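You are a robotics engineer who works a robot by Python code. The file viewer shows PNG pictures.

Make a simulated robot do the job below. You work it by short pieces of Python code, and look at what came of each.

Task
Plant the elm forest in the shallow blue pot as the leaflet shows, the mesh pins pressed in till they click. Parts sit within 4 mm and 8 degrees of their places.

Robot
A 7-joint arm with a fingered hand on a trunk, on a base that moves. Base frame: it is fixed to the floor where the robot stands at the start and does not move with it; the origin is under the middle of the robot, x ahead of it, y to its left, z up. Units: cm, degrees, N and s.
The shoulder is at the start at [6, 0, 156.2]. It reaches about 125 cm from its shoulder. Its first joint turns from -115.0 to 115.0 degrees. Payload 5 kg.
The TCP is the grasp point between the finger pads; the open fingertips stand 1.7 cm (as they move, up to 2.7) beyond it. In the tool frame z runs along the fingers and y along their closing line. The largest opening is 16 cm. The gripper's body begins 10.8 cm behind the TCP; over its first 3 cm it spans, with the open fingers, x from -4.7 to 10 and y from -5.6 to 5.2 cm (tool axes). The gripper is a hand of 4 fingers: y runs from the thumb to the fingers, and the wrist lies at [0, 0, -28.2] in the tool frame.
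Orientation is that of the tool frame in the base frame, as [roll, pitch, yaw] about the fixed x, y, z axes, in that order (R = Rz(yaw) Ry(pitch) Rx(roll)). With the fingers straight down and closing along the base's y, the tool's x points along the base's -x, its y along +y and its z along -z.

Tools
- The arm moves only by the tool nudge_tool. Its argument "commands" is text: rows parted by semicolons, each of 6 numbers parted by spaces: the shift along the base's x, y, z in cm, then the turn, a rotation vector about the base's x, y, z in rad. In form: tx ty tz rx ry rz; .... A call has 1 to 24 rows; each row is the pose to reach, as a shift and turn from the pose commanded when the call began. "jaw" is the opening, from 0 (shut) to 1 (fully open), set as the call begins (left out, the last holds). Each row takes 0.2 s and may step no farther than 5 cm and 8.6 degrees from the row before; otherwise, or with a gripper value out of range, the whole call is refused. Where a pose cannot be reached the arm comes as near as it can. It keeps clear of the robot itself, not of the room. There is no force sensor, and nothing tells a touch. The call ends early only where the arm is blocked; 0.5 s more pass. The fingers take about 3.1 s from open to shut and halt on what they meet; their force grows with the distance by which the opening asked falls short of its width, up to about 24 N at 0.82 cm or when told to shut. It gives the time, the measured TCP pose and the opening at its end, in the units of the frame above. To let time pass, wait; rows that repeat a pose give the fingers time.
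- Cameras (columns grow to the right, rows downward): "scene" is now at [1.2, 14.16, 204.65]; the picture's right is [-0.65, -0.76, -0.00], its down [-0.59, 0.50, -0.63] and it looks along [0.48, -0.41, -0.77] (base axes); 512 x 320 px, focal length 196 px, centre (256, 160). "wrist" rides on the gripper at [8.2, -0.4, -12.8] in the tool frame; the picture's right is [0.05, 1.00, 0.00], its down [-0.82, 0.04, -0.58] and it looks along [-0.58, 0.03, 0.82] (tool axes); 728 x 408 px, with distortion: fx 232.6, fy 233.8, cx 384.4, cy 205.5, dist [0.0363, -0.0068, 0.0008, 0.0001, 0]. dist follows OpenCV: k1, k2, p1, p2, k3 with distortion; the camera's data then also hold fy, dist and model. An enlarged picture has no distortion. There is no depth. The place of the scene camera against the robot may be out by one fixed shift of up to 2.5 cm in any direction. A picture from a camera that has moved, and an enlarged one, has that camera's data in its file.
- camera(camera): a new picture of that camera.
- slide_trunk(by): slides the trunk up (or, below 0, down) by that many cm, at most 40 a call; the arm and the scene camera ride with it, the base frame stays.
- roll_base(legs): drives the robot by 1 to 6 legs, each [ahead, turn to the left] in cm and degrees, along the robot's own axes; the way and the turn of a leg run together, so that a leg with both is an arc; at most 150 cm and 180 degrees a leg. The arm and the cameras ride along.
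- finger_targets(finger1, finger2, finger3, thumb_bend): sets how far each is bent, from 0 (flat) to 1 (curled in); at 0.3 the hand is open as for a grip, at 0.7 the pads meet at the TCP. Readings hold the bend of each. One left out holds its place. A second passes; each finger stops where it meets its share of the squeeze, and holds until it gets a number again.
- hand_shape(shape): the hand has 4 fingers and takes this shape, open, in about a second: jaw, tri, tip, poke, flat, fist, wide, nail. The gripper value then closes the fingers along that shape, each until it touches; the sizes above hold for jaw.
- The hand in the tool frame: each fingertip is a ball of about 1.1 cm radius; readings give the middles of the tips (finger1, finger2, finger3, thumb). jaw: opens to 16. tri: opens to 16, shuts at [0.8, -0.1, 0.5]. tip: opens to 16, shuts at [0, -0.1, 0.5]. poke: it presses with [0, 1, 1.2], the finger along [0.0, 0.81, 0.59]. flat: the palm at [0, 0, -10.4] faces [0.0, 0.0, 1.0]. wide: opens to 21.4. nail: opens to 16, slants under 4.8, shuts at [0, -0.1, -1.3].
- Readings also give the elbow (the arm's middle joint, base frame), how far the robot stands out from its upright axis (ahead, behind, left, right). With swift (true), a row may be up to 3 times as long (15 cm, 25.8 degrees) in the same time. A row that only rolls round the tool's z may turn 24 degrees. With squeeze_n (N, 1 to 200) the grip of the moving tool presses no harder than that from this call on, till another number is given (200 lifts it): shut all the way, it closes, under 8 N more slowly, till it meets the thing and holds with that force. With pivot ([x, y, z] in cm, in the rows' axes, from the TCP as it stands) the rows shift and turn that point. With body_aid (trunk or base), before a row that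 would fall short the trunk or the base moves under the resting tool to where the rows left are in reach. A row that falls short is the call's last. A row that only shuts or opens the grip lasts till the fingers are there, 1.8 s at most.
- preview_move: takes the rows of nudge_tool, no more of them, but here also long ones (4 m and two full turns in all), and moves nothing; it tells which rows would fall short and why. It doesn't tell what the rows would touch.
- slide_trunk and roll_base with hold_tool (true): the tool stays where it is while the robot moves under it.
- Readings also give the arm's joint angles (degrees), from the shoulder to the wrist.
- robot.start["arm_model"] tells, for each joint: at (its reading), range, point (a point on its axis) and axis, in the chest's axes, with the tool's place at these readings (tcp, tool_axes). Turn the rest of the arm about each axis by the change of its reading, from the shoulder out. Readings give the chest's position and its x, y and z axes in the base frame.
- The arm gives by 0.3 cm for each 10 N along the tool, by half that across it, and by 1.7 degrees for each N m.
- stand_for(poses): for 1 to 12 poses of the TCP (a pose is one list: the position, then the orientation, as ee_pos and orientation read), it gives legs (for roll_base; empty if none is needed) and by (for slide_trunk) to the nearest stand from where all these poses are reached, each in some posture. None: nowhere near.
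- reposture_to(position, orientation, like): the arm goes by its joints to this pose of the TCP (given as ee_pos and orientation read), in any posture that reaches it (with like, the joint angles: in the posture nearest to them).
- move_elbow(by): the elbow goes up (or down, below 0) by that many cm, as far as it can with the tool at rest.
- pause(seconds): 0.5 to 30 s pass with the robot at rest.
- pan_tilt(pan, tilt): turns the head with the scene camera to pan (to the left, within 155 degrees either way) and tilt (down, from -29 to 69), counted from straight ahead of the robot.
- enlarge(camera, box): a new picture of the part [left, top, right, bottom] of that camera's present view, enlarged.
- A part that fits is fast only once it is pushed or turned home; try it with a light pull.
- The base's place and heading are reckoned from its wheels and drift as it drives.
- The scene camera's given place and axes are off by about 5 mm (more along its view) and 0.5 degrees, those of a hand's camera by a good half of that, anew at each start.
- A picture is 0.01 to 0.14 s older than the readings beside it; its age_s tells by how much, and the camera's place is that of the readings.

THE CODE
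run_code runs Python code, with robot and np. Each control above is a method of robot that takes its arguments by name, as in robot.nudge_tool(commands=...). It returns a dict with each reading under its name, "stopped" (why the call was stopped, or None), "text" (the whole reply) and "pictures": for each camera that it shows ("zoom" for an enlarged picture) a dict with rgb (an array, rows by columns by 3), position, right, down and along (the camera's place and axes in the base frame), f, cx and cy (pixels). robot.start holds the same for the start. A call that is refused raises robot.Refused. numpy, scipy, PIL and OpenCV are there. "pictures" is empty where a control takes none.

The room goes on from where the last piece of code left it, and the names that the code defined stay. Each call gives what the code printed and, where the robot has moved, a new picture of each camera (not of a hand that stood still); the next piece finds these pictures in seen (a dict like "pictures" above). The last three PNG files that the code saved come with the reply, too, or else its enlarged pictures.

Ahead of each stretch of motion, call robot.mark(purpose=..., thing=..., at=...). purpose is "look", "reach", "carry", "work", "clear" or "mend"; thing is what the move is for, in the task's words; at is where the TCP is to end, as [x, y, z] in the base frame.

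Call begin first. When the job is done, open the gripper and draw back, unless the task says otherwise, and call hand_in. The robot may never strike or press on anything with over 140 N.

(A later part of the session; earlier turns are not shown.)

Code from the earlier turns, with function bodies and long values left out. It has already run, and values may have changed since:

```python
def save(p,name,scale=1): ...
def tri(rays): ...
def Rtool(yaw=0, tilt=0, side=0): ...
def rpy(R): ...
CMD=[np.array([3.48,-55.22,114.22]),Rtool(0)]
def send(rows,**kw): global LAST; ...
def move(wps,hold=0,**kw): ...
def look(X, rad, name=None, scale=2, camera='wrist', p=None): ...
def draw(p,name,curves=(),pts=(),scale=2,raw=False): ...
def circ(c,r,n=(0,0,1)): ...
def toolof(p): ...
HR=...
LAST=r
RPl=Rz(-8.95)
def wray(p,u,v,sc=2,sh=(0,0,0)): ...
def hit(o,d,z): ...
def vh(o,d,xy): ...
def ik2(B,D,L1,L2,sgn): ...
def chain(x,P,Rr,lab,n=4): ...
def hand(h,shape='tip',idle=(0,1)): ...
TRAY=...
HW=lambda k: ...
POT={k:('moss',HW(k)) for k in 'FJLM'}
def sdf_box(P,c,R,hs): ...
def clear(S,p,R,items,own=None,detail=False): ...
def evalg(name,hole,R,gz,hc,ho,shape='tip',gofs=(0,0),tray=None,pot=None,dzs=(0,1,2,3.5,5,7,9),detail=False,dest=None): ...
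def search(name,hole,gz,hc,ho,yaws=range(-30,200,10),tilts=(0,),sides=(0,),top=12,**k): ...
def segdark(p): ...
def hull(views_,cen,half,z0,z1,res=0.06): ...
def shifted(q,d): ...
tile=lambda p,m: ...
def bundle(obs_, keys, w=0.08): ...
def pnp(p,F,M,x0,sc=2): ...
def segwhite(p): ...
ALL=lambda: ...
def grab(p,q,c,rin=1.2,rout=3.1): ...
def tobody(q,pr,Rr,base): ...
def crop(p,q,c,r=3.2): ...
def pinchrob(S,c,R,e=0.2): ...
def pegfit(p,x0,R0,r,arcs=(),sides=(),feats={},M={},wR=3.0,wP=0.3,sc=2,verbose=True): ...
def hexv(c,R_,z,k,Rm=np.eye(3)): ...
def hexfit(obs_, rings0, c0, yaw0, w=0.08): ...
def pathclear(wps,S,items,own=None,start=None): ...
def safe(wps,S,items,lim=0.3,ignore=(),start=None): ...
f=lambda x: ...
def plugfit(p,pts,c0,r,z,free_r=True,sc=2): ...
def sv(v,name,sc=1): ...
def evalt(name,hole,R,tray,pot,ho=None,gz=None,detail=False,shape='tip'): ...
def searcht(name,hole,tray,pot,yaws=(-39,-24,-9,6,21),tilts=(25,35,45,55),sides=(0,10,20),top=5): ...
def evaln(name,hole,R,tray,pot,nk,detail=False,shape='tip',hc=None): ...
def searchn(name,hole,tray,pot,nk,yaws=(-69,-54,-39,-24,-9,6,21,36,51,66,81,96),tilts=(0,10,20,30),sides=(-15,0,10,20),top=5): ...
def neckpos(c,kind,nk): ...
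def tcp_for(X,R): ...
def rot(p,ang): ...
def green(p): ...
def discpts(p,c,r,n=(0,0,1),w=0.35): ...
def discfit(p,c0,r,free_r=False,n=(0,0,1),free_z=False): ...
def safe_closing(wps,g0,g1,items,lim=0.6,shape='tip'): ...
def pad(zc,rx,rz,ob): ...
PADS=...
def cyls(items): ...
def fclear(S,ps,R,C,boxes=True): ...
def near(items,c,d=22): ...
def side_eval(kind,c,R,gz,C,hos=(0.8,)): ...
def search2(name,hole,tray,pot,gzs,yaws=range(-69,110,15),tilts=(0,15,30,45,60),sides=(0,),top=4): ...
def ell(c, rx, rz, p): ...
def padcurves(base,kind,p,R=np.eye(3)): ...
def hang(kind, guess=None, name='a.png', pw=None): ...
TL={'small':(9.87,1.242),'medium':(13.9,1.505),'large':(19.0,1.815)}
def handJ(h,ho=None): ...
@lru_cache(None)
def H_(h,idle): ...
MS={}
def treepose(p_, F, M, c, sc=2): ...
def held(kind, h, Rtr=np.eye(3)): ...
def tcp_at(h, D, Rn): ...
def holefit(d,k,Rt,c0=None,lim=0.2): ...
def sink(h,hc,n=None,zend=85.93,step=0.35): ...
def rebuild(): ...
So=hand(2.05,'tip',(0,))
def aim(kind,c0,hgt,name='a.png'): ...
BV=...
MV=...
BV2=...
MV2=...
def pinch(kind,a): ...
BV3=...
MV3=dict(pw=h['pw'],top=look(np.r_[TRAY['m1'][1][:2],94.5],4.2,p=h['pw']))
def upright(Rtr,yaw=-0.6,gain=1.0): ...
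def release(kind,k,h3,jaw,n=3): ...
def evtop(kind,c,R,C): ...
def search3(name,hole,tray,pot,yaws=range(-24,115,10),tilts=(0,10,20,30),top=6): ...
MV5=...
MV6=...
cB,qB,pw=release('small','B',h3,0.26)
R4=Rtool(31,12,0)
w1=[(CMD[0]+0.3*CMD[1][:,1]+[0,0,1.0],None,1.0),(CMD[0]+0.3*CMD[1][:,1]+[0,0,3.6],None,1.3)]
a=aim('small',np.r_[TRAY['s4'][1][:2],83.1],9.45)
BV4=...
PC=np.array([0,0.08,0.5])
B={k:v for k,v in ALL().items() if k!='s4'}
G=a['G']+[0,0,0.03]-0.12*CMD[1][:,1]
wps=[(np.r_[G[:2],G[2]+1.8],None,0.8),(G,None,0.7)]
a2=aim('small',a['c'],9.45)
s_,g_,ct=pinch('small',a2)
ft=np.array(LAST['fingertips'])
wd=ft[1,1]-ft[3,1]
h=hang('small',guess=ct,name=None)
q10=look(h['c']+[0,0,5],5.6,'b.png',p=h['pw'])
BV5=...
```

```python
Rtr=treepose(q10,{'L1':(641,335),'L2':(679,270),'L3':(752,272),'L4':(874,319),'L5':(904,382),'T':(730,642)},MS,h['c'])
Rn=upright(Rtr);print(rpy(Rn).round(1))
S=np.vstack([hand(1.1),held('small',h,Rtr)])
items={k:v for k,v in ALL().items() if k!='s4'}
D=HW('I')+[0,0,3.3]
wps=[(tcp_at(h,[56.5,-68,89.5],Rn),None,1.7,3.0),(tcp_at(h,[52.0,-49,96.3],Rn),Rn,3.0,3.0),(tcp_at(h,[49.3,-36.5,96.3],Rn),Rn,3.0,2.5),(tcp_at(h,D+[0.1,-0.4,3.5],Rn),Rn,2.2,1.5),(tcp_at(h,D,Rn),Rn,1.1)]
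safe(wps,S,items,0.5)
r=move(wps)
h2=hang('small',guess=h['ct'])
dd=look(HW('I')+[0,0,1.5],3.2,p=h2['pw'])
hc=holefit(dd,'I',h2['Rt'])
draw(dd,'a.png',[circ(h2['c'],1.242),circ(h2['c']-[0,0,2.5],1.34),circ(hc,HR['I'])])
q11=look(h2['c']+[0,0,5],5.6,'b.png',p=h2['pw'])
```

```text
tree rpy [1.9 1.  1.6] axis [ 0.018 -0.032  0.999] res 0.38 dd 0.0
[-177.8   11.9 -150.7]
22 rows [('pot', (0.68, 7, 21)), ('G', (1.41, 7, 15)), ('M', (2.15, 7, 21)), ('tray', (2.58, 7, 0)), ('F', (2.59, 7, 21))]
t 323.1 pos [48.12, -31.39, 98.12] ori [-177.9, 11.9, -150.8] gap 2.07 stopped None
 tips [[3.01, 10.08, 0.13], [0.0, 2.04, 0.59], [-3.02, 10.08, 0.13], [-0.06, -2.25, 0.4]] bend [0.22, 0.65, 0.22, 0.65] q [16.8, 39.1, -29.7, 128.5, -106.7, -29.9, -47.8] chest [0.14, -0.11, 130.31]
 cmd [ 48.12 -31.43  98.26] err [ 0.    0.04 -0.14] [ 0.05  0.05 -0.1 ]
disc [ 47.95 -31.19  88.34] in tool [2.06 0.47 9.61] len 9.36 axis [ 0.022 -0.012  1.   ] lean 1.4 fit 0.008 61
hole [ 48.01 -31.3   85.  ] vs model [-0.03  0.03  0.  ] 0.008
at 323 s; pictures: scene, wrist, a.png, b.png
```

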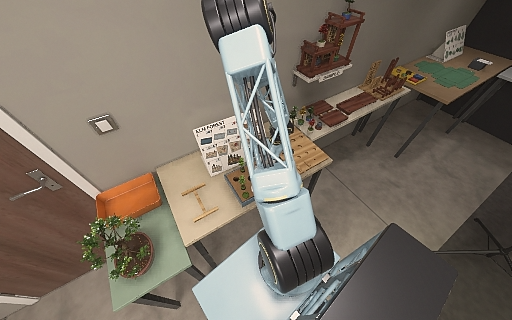

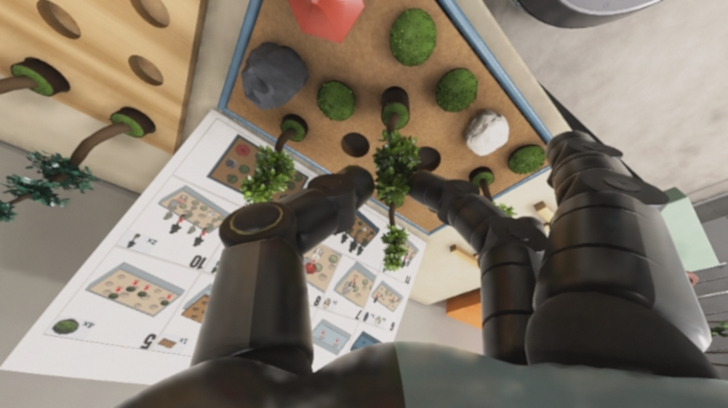

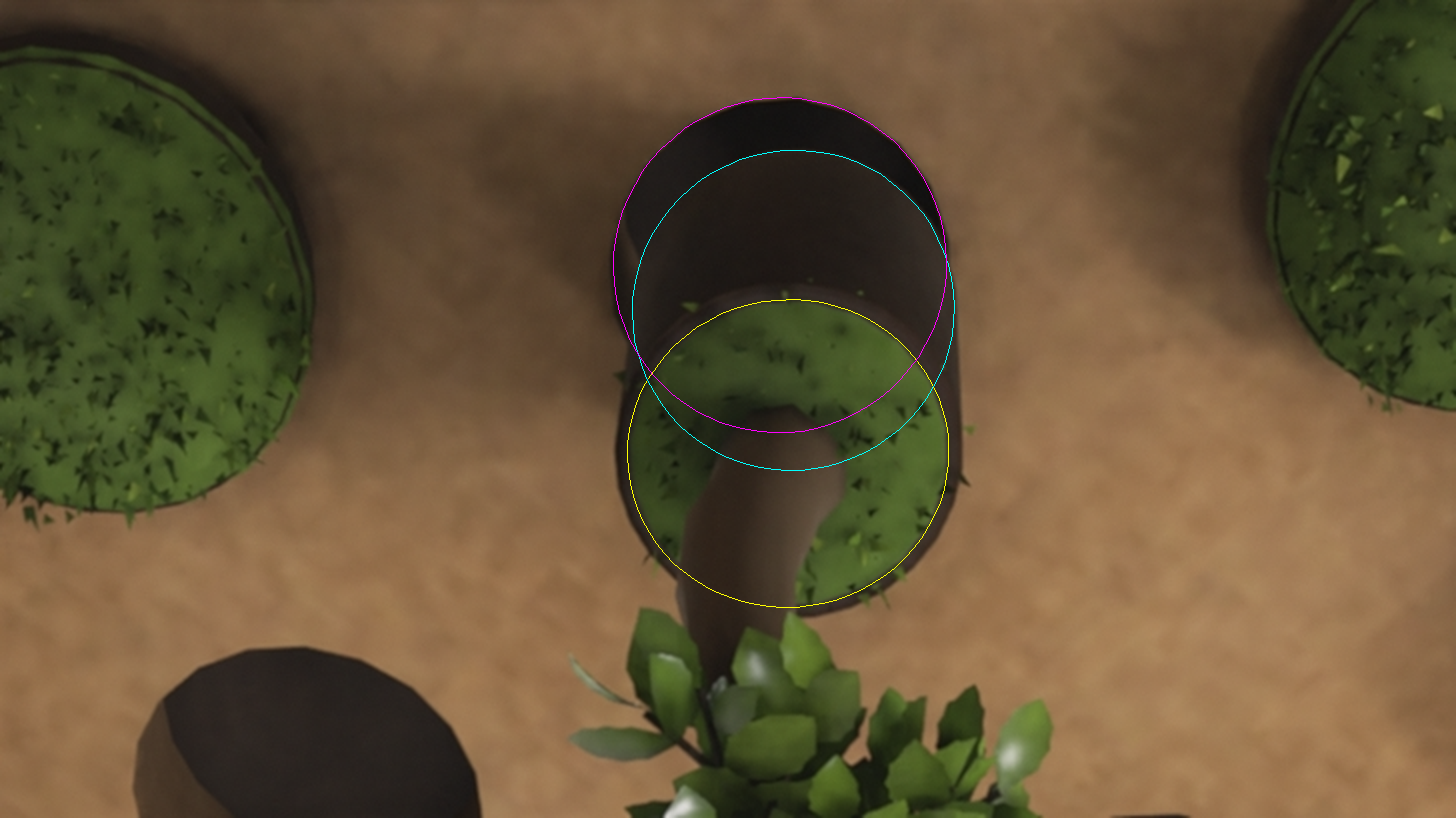

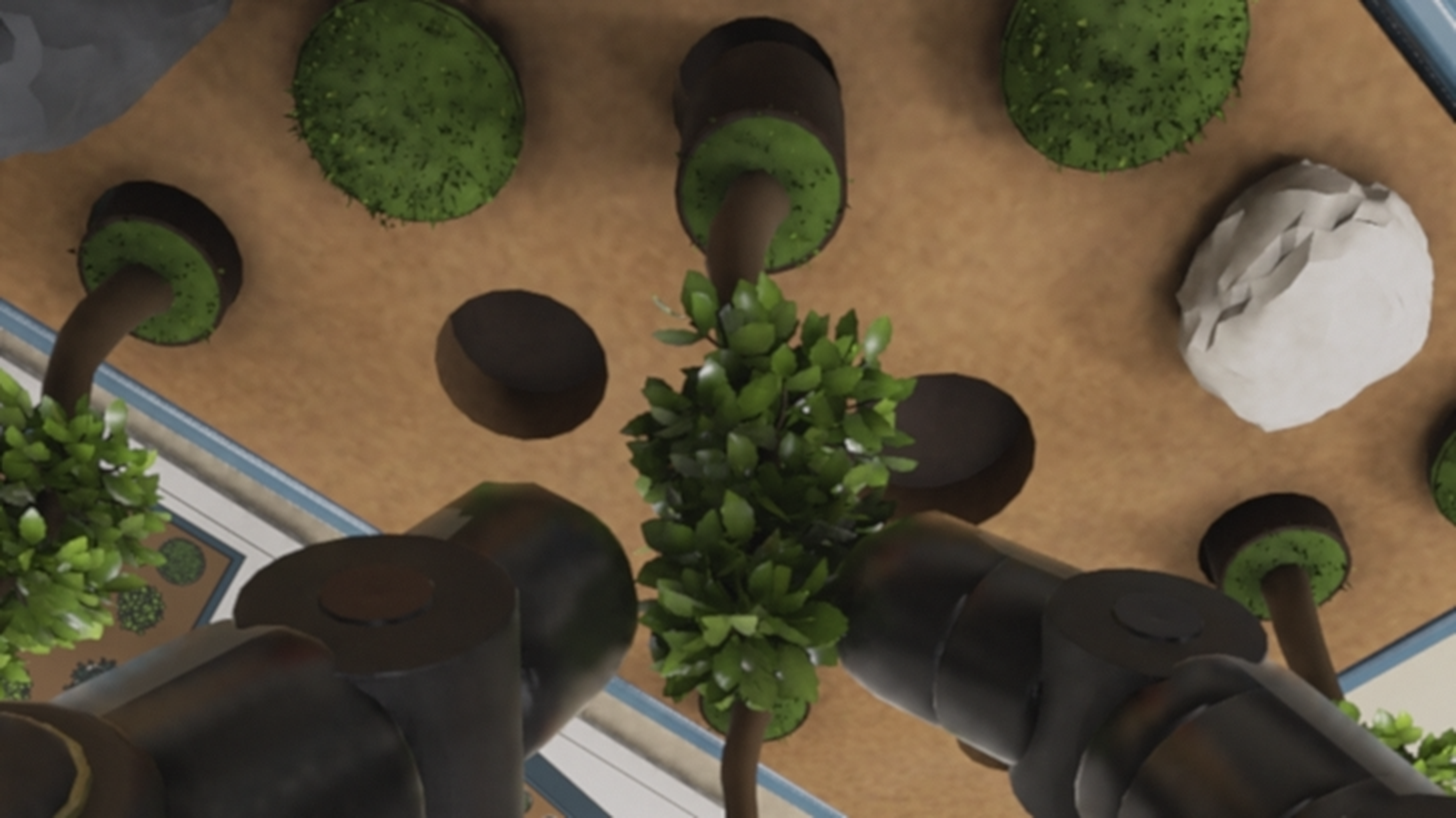

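```python
r=move(sink(h2,hc,[0.003,-0.002,1],zend=85.92))
h3=hang('small',guess=h2['ct'],name=None)
assert np.linalg.norm((h3['ct']-h2['ct'])[:2])<0.3 and h3['c'][2]<86.15
cI,qI,pw=release('small','I',h3,0.26)
```

```text
corr [ 0.07 -0.12  0.  ] down -2.42
t 325.2 pos [48.14, -31.65, 95.74] ori [-177.9, 12.0, -150.7] gap 2.07 stopped None
 tips [[3.01, 10.08, 0.13], [0.0, 2.04, 0.59], [-3.02, 10.08, 0.13], [-0.06, -2.25, 0.4]] bend [0.22, 0.65, 0.22, 0.65] q [18.8, 41.7, -27.5, 127.8, -102.6, -29.0, -52.0] chest [0.12, -0.09, 130.31]
 cmd [ 48.19 -31.55  95.84] err [-0.05 -0.1  -0.1 ] [ 0.1  -0.04 -0.  ]
disc [ 48.06 -31.39  85.77] in tool [2.01 0.51 9.68] len 9.42 axis [ 0.016 -0.021  1.   ] lean 1.5 fit 0.007 60
t 326.9 pos [48.14, -31.68, 95.74] ori [-177.9, 11.9, -150.7] gap 4.0 stopped None
 tips [[3.04, 12.53, -1.48], [0.01, 3.19, 0.78], [-2.92, 12.4, -1.41], [-0.06, -3.28, 0.41]] bend [0.01, 0.59, 0.02, 0.6] q [18.8, 41.7, -27.5, 127.8, -102.6, -29.0, -52.0] chest [0.12, -0.1, 130.31]
 cmd [ 48.19 -31.55  95.84] err [-0.05 -0.13 -0.1 ] [ 0.05  0.05 -0.  ]
disc [ 48.09 -31.36  85.74]
hole [ 48.   -31.36  85.  ] vs model [-0.05 -0.03  0.  ] 0.004
at 327 s; pictures: scene, wrist, a.png
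```

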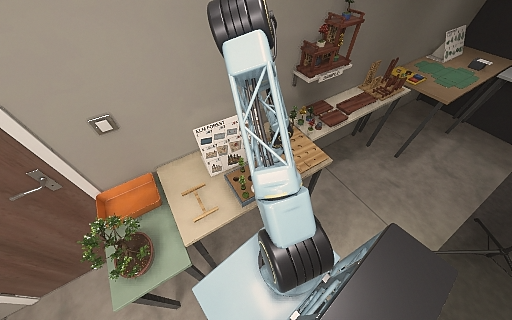

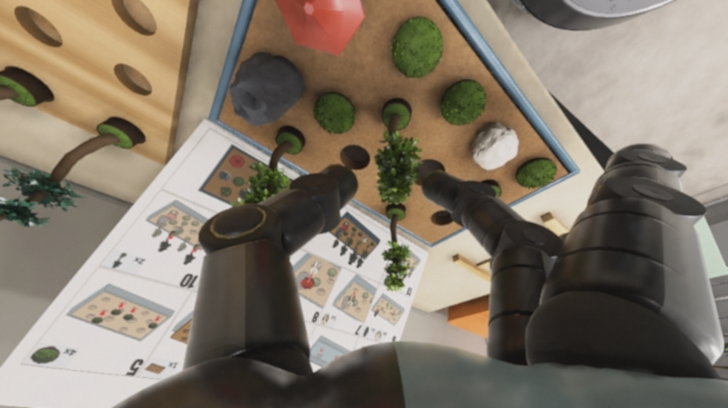

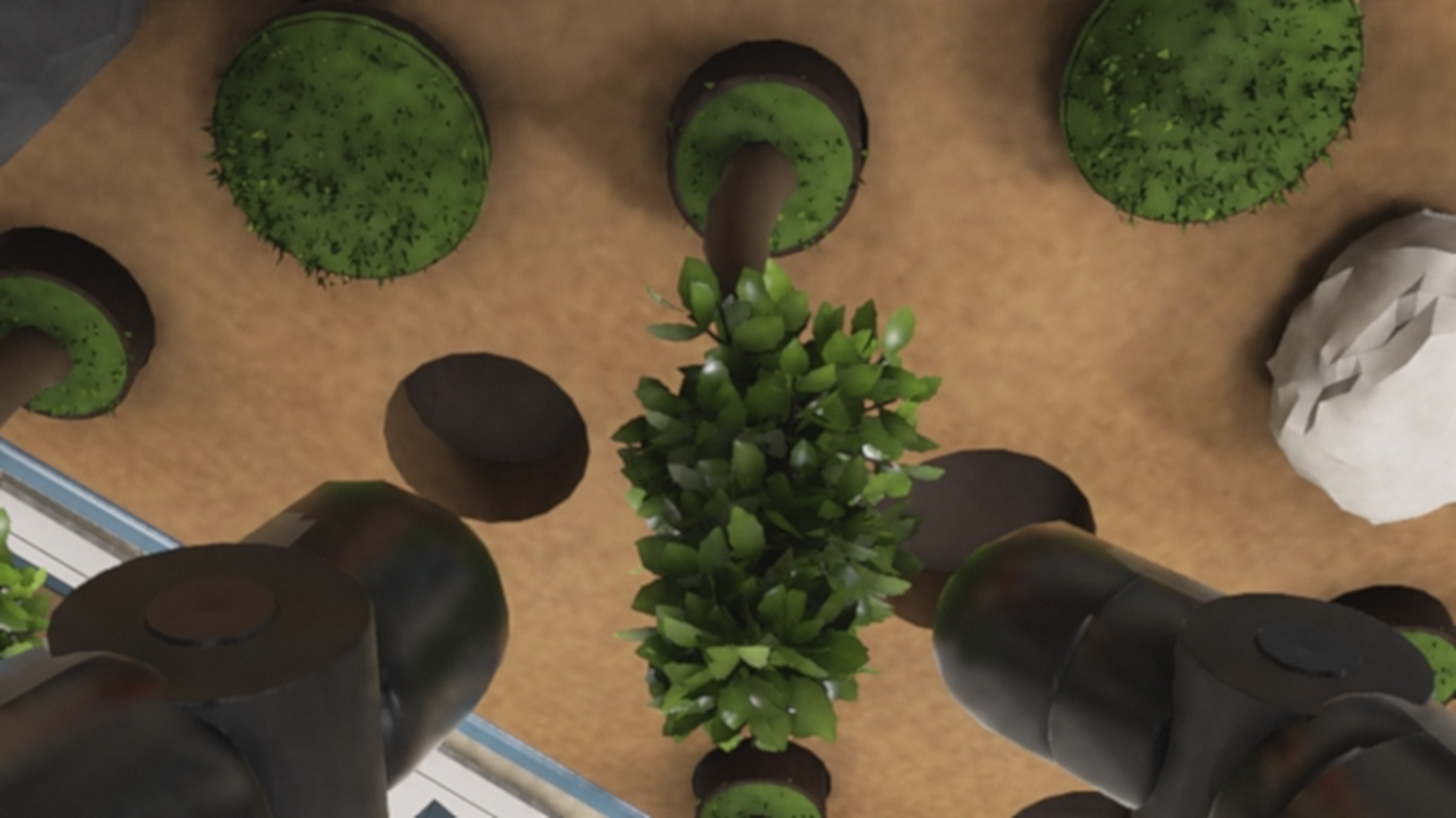

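```python
treepose(qI,{'L1':(646,330),'L2':(688,257),'L3':(770,260),'L4':(908,309),'L5':(941,378),'T':(757,667)},MS,cI)
POT['I']=('small',HW('I')-[0,0,0.6]);del TRAY['s4']
for V,dk in ((MV,'disc'),(MV2,'disc'),(MV5,'disc'),(MV6,'disc1')):
    k='m2' if V is MV5 else 'm1'
    try:
        c=discfit(V[dk],np.r_[TRAY[k][1][:2],83.1],1.505)[0];cz=discfit(V[dk],c,1.505,free_z=True);V['c']=c;print(k,c.round(2),cz[0].round(2),cz[3])
    except Exception as ex: print(ex)
draw(MV2['top'],'a.png',padcurves(MV2['c']-[0,0,1.5],'medium',MV2['top']))
draw(MV5['top'],'b.png',padcurves(MV5['c']-[0,0,1.5],'medium',MV5['top']))
draw(MV6['top1'],'c.png',padcurves(MV6['c']-[0,0,1.5],'medium',MV6['top1']))
```

```text
tree rpy [-0.2 -0.2  0.3] axis [-0.003  0.003  1.   ] res 0.72 dd 0.05
m1 [ 69.44 -56.58  83.1 ] [ 69.23 -56.73  83.49] 57
m1 [ 69.3  -56.72  83.1 ] [ 69.16 -56.83  83.35] 60
m2 [ 68.39 -64.72  83.1 ] [ 67.41 -65.11  84.14] 20
m1 [ 69.38 -56.8   83.1 ] [ 69.12 -56.67  83.4 ] 56
at 327 s; pictures: a.png, b.png, c.png
```

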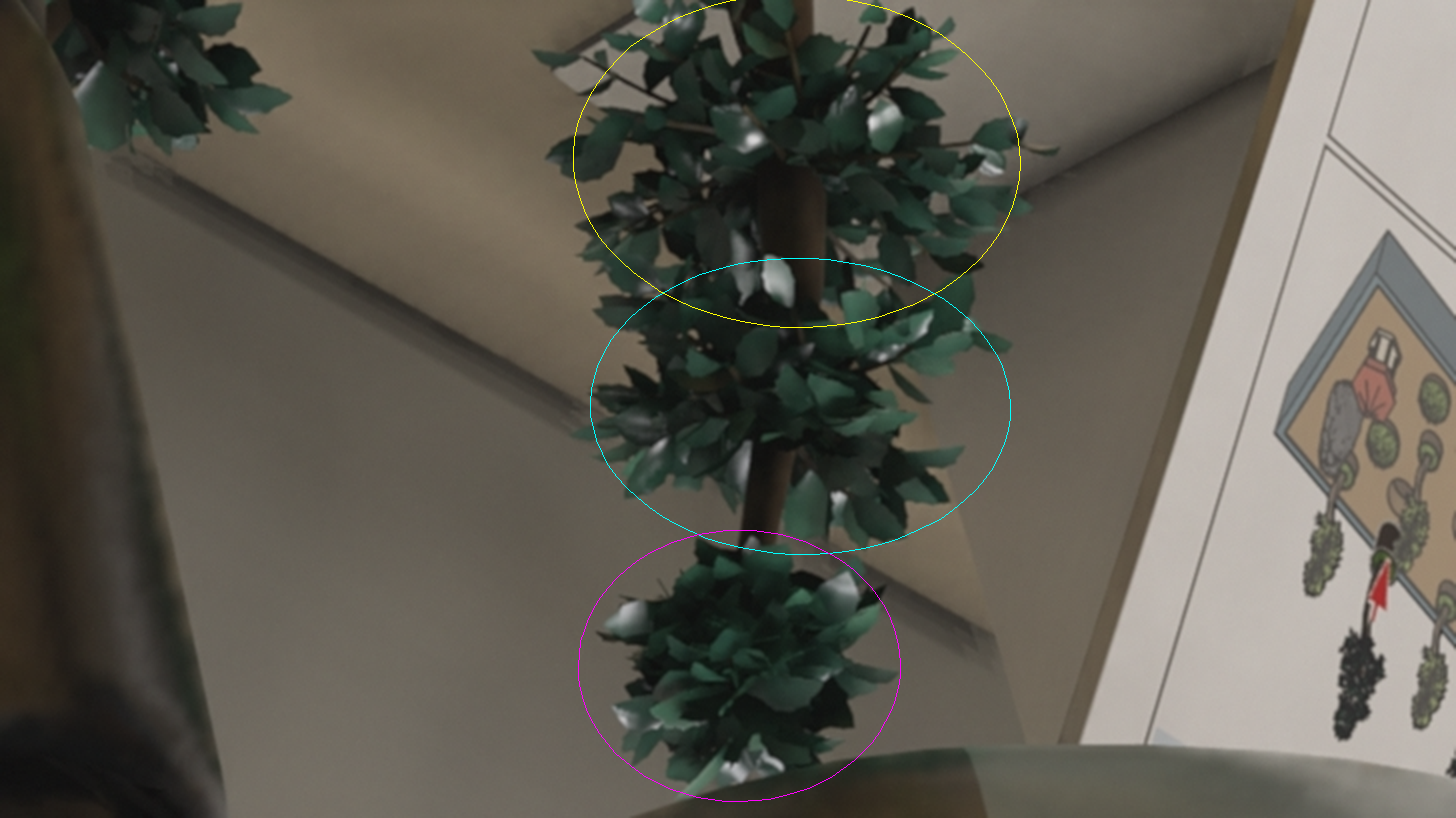

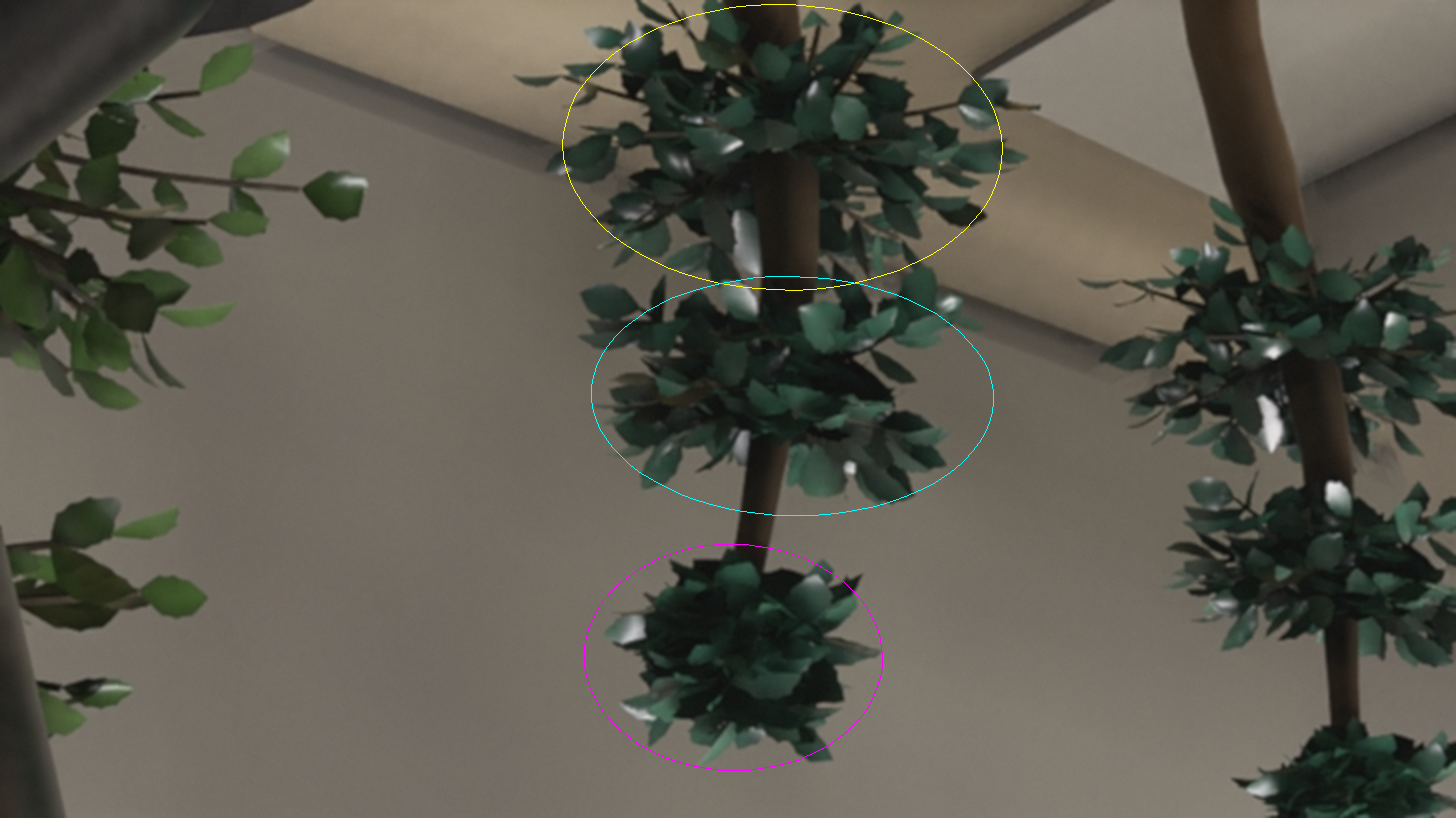

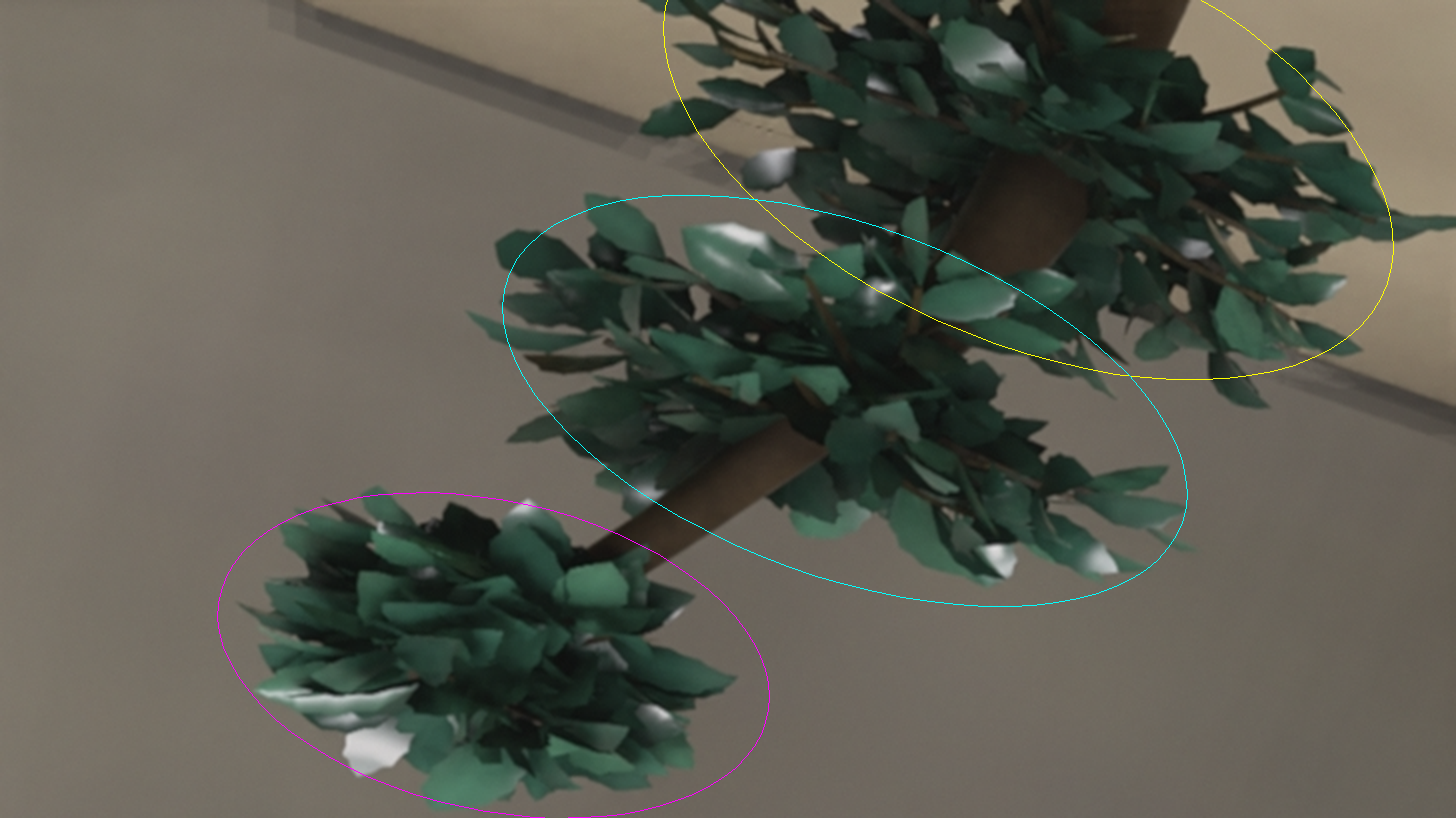

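```python
for V,dk in ((MV,'disc'),(MV2,'disc'),(MV6,'disc1')):
    cz=discfit(V[dk],V['c'],1.52,free_z=True);V['c']=cz[0];print(cz[0].round(2))
c5=MV5['c'].copy();c5=np.array([68.14,-64.62,83.15])+(a2['c']*0)
rays=[wray(MV2['top'],745,665,2,-MV2['c']),wray(MV6['top1'],490,655,2,-MV6['c'])]
X,e=tri(rays);print('top pad',(RPl.T@X).round(2),np.round(e,2))
print('same for small, stored:',MS['T'].round(2))
draw(MV['top'],'a.png',[circ(MV['c']+X,1.15,MV['c']+X-MV['top']['position'])],[MV['c']+X])
save(MV3['top'],'b.png',2)
for V in (BV,BV2,BV3,BV4,BV5):
    cz=discfit(V['disc'],np.r_[TRAY['big'][1][:2],83.15],1.84,free_z=True);V['c']=cz[0];print('big',cz[0].round(2),cz[3])
draw(BV4['top'],'c.png',[],[BV4['c']+[0,0,19.1]])
```

```text
[ 69.39 -56.63  83.22]
[ 69.3  -56.73  83.12]
[ 69.34 -56.79  83.16]
top pad [-0.1  -0.03 13.97] [0.01 0.01]
same for small, stored: [-0.05 -0.03 10.05]
big [ 67.14 -73.55  83.07] 60
big [ 67.01 -73.65  82.97] 60
big [ 67.   -73.57  82.88] 61
big [ 67.09 -73.51  83.01] 46
big [ 67.07 -73.46  82.99] 40
at 327 s; pictures: a.png, b.png, c.png
```

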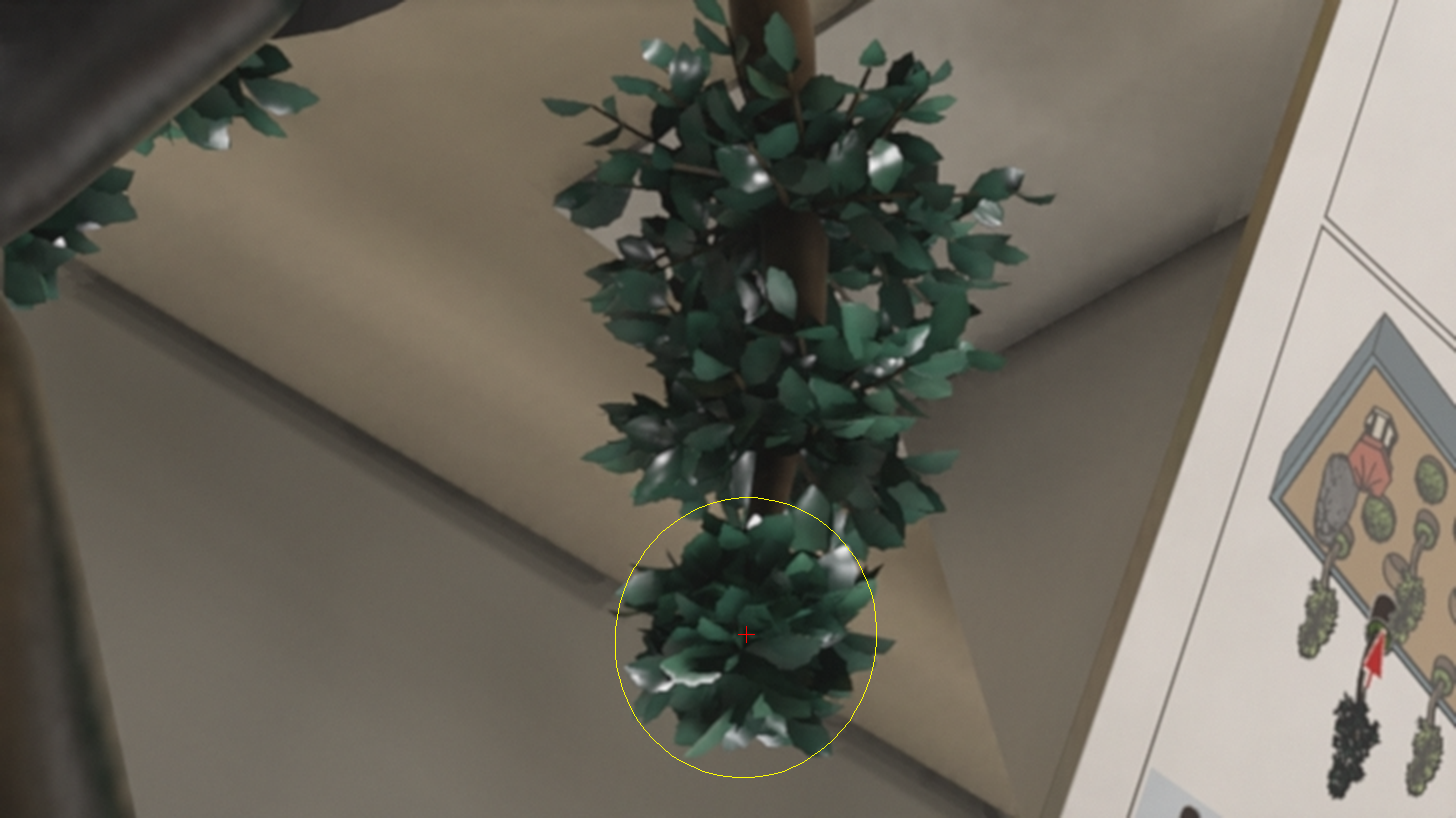

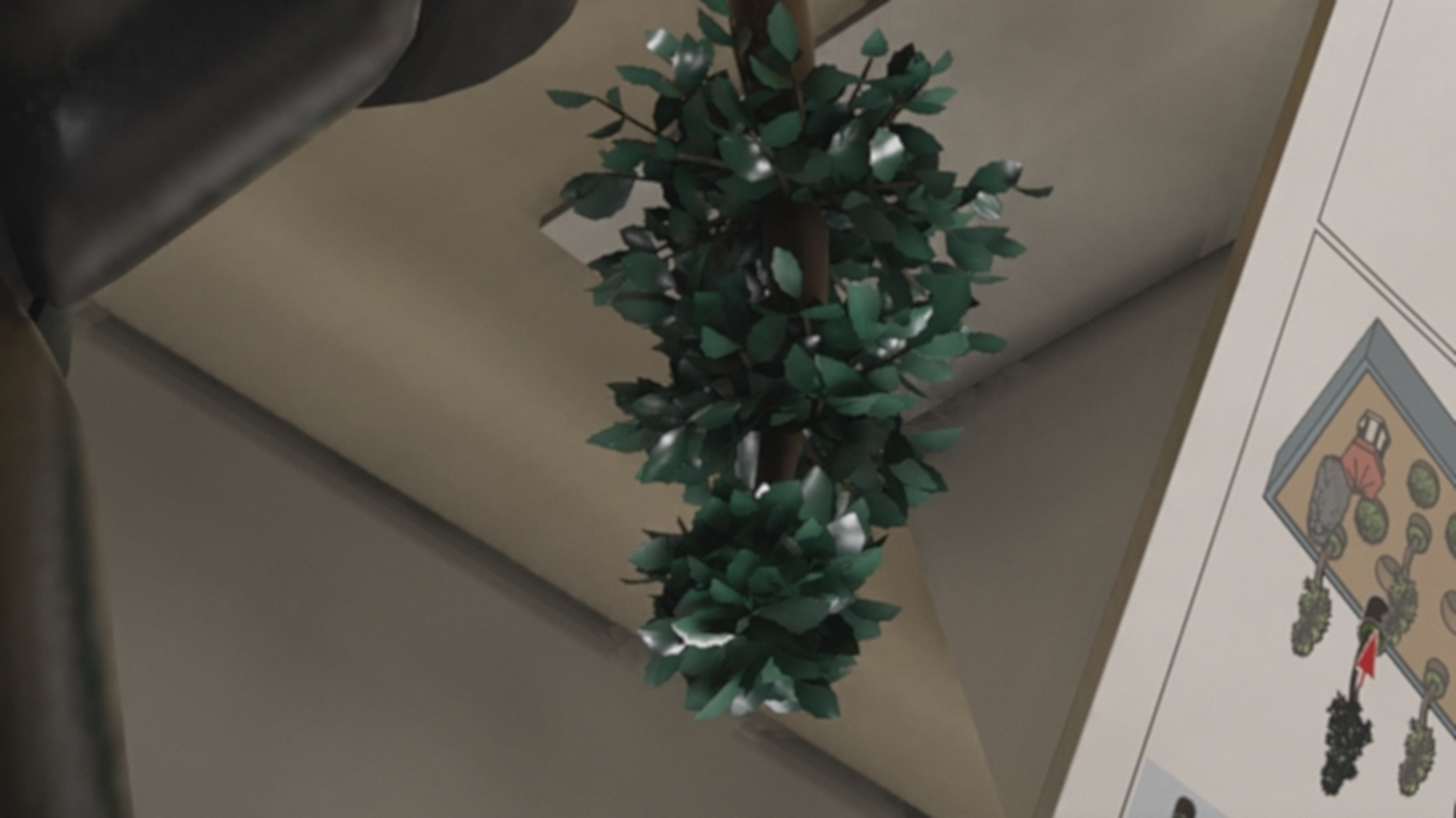

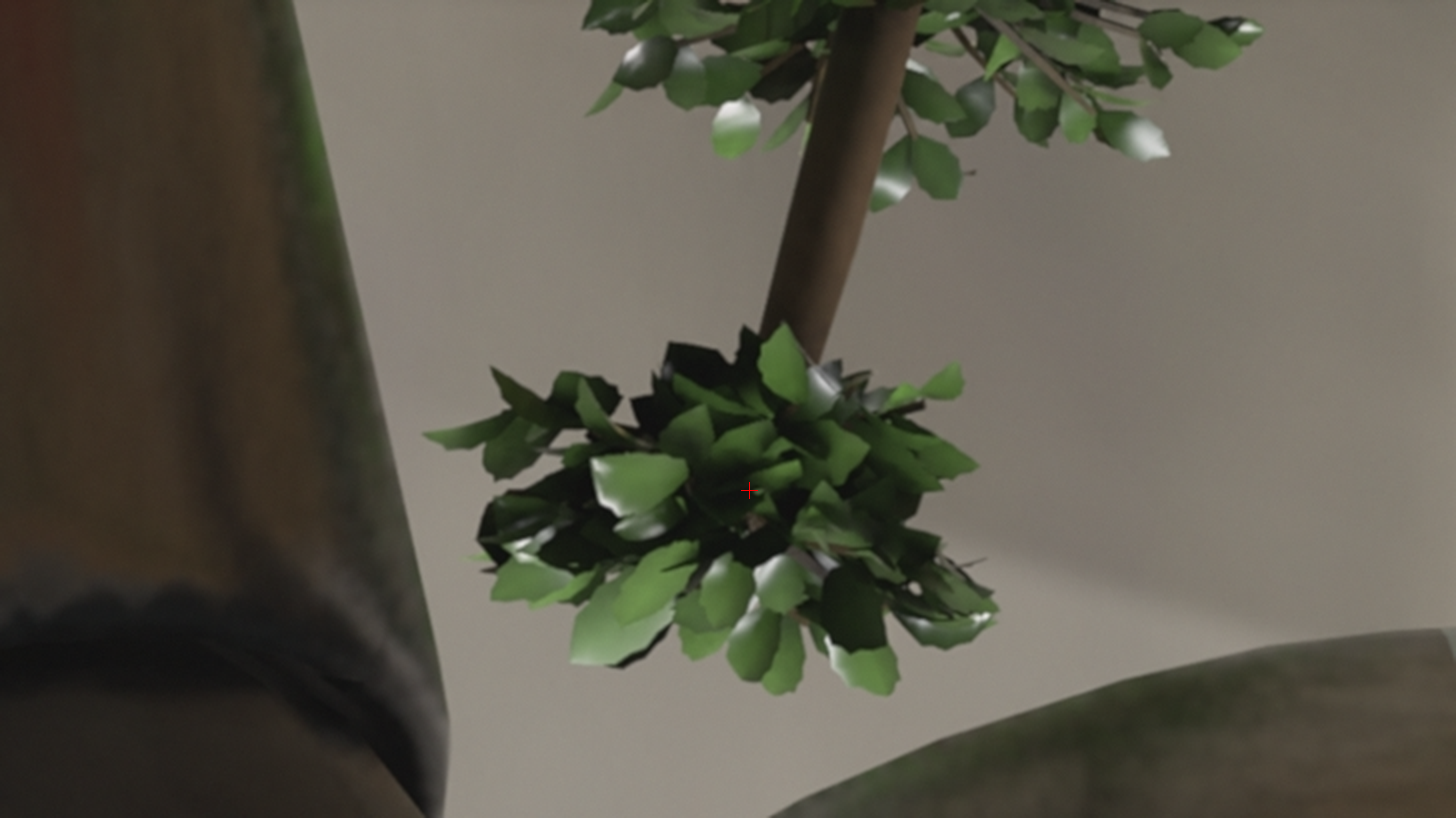

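```python
TL['medium']=(13.45,1.52);TL['large']=(18.5,1.83)
PADS['medium']=[(10.15,2.4,1.1,0.35),(12.8,2.0,0.9,0.55),(15.45,1.2,1.0,0.0)];rebuild()
TRAY['m1']=('medium',[69.25,-56.75,81.65]);TRAY['m2']=('medium',[68.15,-64.65,81.65]);TRAY['big']=('large',[66.93,-73.52,81.65])
Rm=Rtool(46,10,0);PC=np.array([0,0.0,0.5])
w1=[(CMD[0]+0.4*CMD[1][:,1]+[0,0,1.0],None,1.0),(CMD[0]+0.4*CMD[1][:,1]+[0,0,3.8],None,1.4)]
safe(w1,So,ALL(),0.3)
G=np.array(TRAY['m1'][1])+[0,0,1.5+13.45]-Rm@PC
wps=[(np.array([56.0,-41,102.0]),Rtool(38,11,0),3.5,4.0),(G+[-2.5,2.8,4.8],Rm,3.5,2.0),(G+[0,0,3.1],Rm,1.5)]
So=hand(2.3,'tip',(0,))
safe(wps,So,ALL(),0.8,start=[w1[-1][0],CMD[1]])
r=move(w1)
robot.mark(purpose='reach',thing='medium tree',at=list(G))
r=move(wps,jaw=0.29)
a=aim('medium',np.r_[TRAY['m1'][1][:2],83.1],13.45)
```

```text
4 rows [('I', (0.56, 2, 0)), ('H', (4.19, 3, 0)), ('B', (5.27, 1, 0)), ('G', (5.46, 1, 0))]
12 rows [('m1', (1.56, 1, 10)), ('I', (1.94, 2, 0)), ('B', (3.0, 1, 2)), ('m2', (4.62, 1, 11)), ('leaf', (5.24, 1, 8))]
t 328.1 pos [47.91, -31.12, 99.53] ori [-177.9, 12.0, -150.7] gap 4.0 stopped None
 tips [[3.04, 12.53, -1.48], [0.01, 3.19, 0.78], [-3.09, 12.3, -1.5], [-0.06, -3.28, 0.41]] bend [0.01, 0.59, 0.02, 0.6] q [15.7, 37.5, -31.0, 129.0, -108.8, -30.6, -45.8] chest [0.12, -0.06, 130.31]
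 cmd [ 47.99 -31.2   99.62] err [-0.08  0.08 -0.09] [ 0.1  -0.04 -0.  ]
t 330.9 pos [69.24, -56.84, 100.06] ori [179.8, 10.2, -134.0] gap 4.45 stopped None
 tips [[2.99, 12.32, -1.38], [0.01, 3.38, 0.69], [-3.09, 12.3, -1.5], [0.0, -3.62, 0.5]] bend [0.01, 0.58, 0.02, 0.59] q [27.1, 65.1, -36.3, 66.3, -131.4, -64.3, -26.7] chest [0.11, -0.1, 130.28]
 cmd [ 69.19 -56.81 100.19] err [ 0.05 -0.03 -0.13] [0.28 0.   0.04]
disc [ 69.3  -56.69  82.95] free z 82.86 n 57 grip point from pinch (tool) [ 0.5  -0.03  3.08]
at 331 s; pictures: scene, wrist, a.png
```

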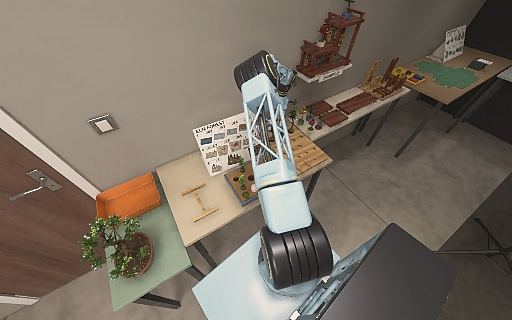

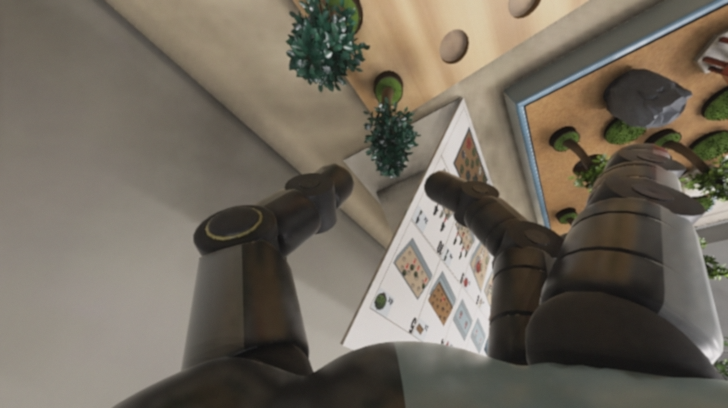

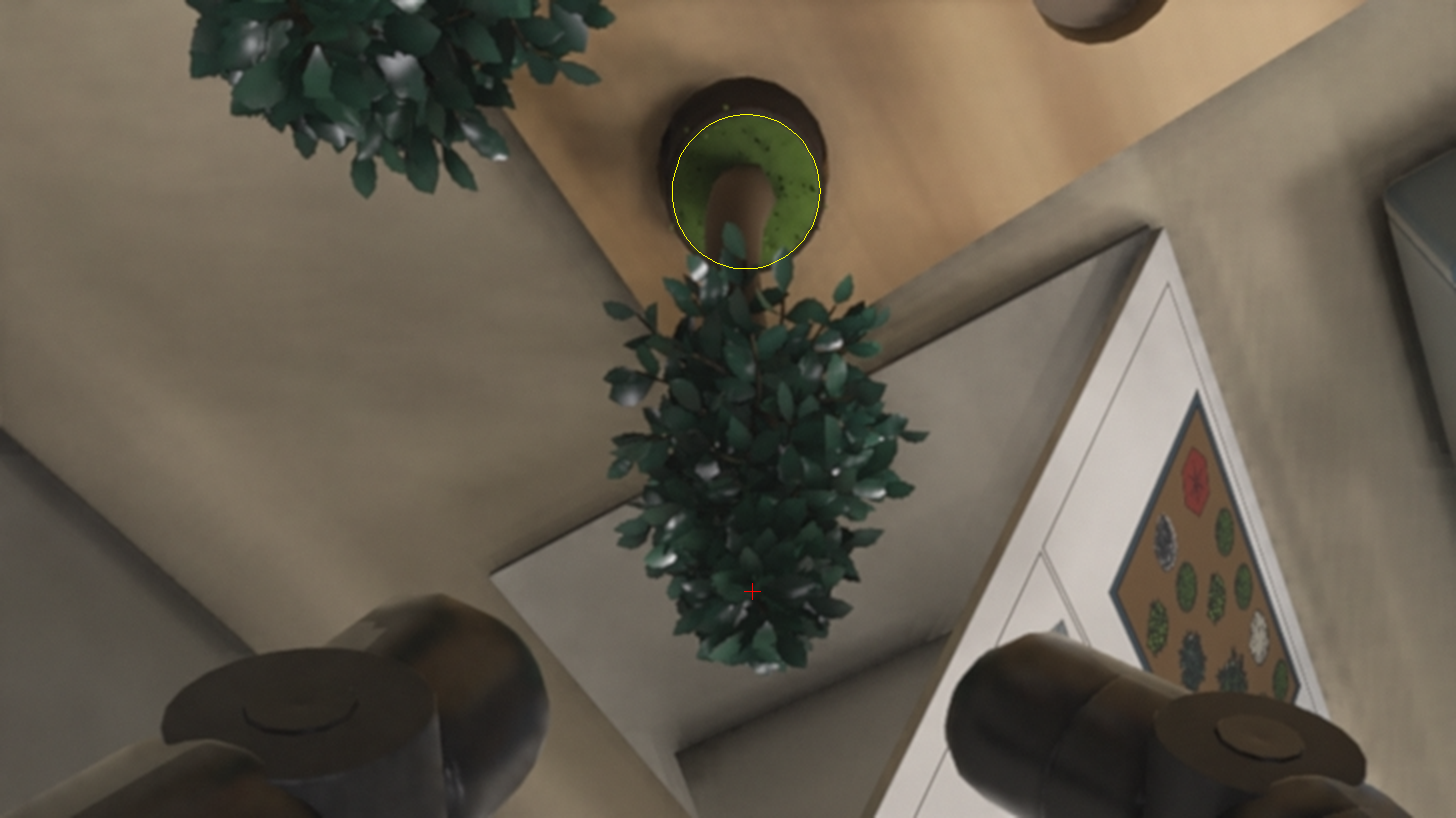

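```python
TL['medium']=(13.45,1.512)
a=aim('medium',a['c'],13.45,name=None)
qm0=a['q'];cm0=a['c']
B={k:v for k,v in ALL().items() if k!='m1'}
G=a['G']
wps=[(np.r_[G[:2],G[2]+1.8],None,0.8),(G,None,0.7)]
safe(wps,So,B,0.6)
r=move(wps)
a2=aim('medium',a['c'],13.45)
```

```text
disc [ 69.28 -56.71  83.03] free z 83.01 n 54 grip point from pinch (tool) [ 0.52 -0.03  3.  ]
5 rows [('m2', (3.31, 1, 4)), ('leaf', (4.43, 2, 4)), ('B', (7.37, 3, 4)), ('big', (8.59, 5, 4))]
t 332.4 pos [69.21, -56.73, 97.17] ori [179.9, 10.2, -134.0] gap 4.45 stopped None
 tips [[2.99, 12.32, -1.38], [0.01, 3.38, 0.69], [-3.09, 12.3, -1.5], [0.0, -3.62, 0.5]] bend [0.01, 0.58, 0.02, 0.59] q [27.4, 67.1, -35.7, 66.2, -130.2, -62.5, -27.6] chest [0.11, -0.1, 130.28]
 cmd [ 69.21 -56.81  97.15] err [0.   0.08 0.02] [ 0.21 -0.07  0.02]
disc [ 69.35 -56.73  83.11] free z 83.16 n 61 grip point from pinch (tool) [ 0.05 -0.04  0.1 ]
at 332 s; pictures: scene, wrist, a.png
```

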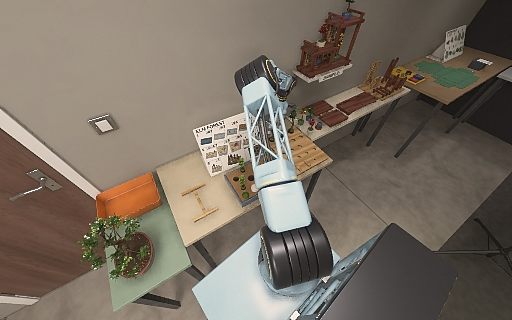

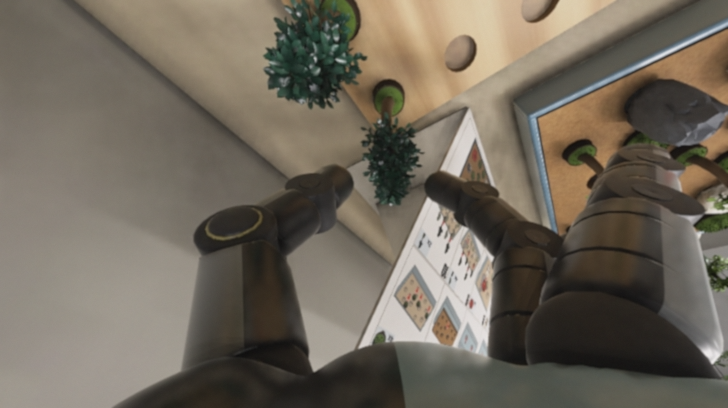

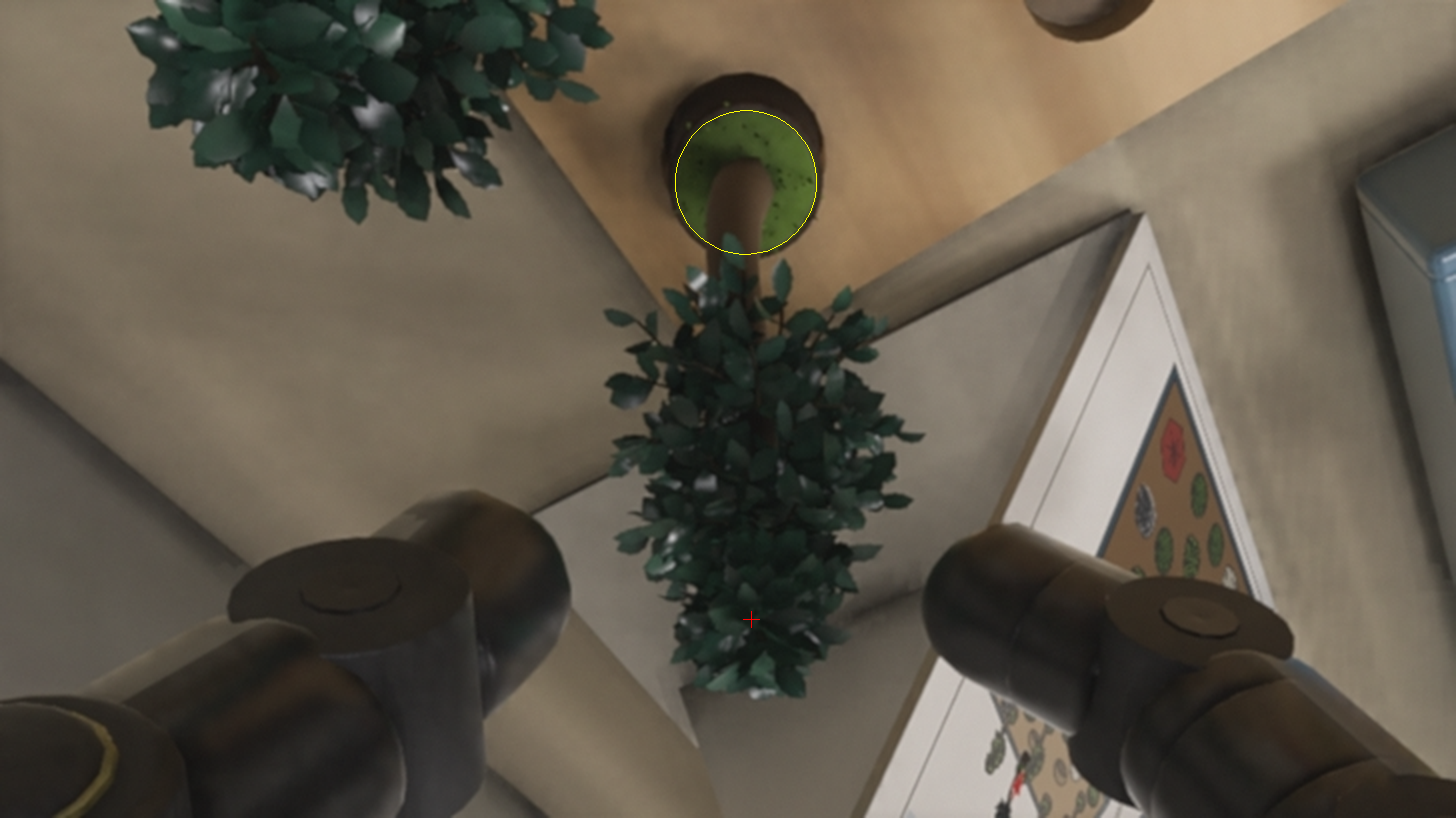

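```python
def pinch(kind,a,G=None,sq=5):
    r=send([(CMD[0].copy() if G is None else G,CMD[1])]*5,jaw=0.0,squeeze_n=sq)
    pw=robot.camera(camera='wrist')['pictures']['wrist'];rd=TL[kind][1];tp,Rt=toolof(pw)
    d=look(a['c'],rd*2.1,p=pw);c=discfit(d,a['c'],rd)[0];sh=Rt.T@(c-a['c']);ft=np.array(r['fingertips']);wd=ft[1,1]-ft[3,1];print('plug shift',sh.round(2),'gap',r['finger_gap'],'tips apart',round(wd,2))
    q=look(a['c']+[0,0,TL[kind][0]*0.6],TL[kind][0]*0.53,'b.png',p=pw)
    return np.linalg.norm(sh),wd,Rt.T@(c-tp)
s_,wd,ct=pinch('medium',a2,CMD[0]+[0,0,-0.13])
```

```text
t 333.8 pos [69.26, -56.76, 96.96] ori [179.8, 10.2, -134.0] gap 1.97 stopped None
 tips [[3.04, 12.05, -1.15], [0.09, 2.01, 0.51], [-3.0, 12.12, -1.19], [-0.04, -2.31, 0.39]] bend [0.05, 0.65, 0.05, 0.65] q [27.4, 67.2, -35.7, 66.2, -130.2, -62.5, -27.5] chest [0.13, -0.11, 130.28]
 cmd [ 69.21 -56.81  97.02] err [ 0.05  0.05 -0.06] [0.28 0.   0.04]
plug shift [ 0.01 -0.27 -0.  ] gap 1.97 tips apart 4.32
at 334 s; pictures: scene, wrist, b.png
```

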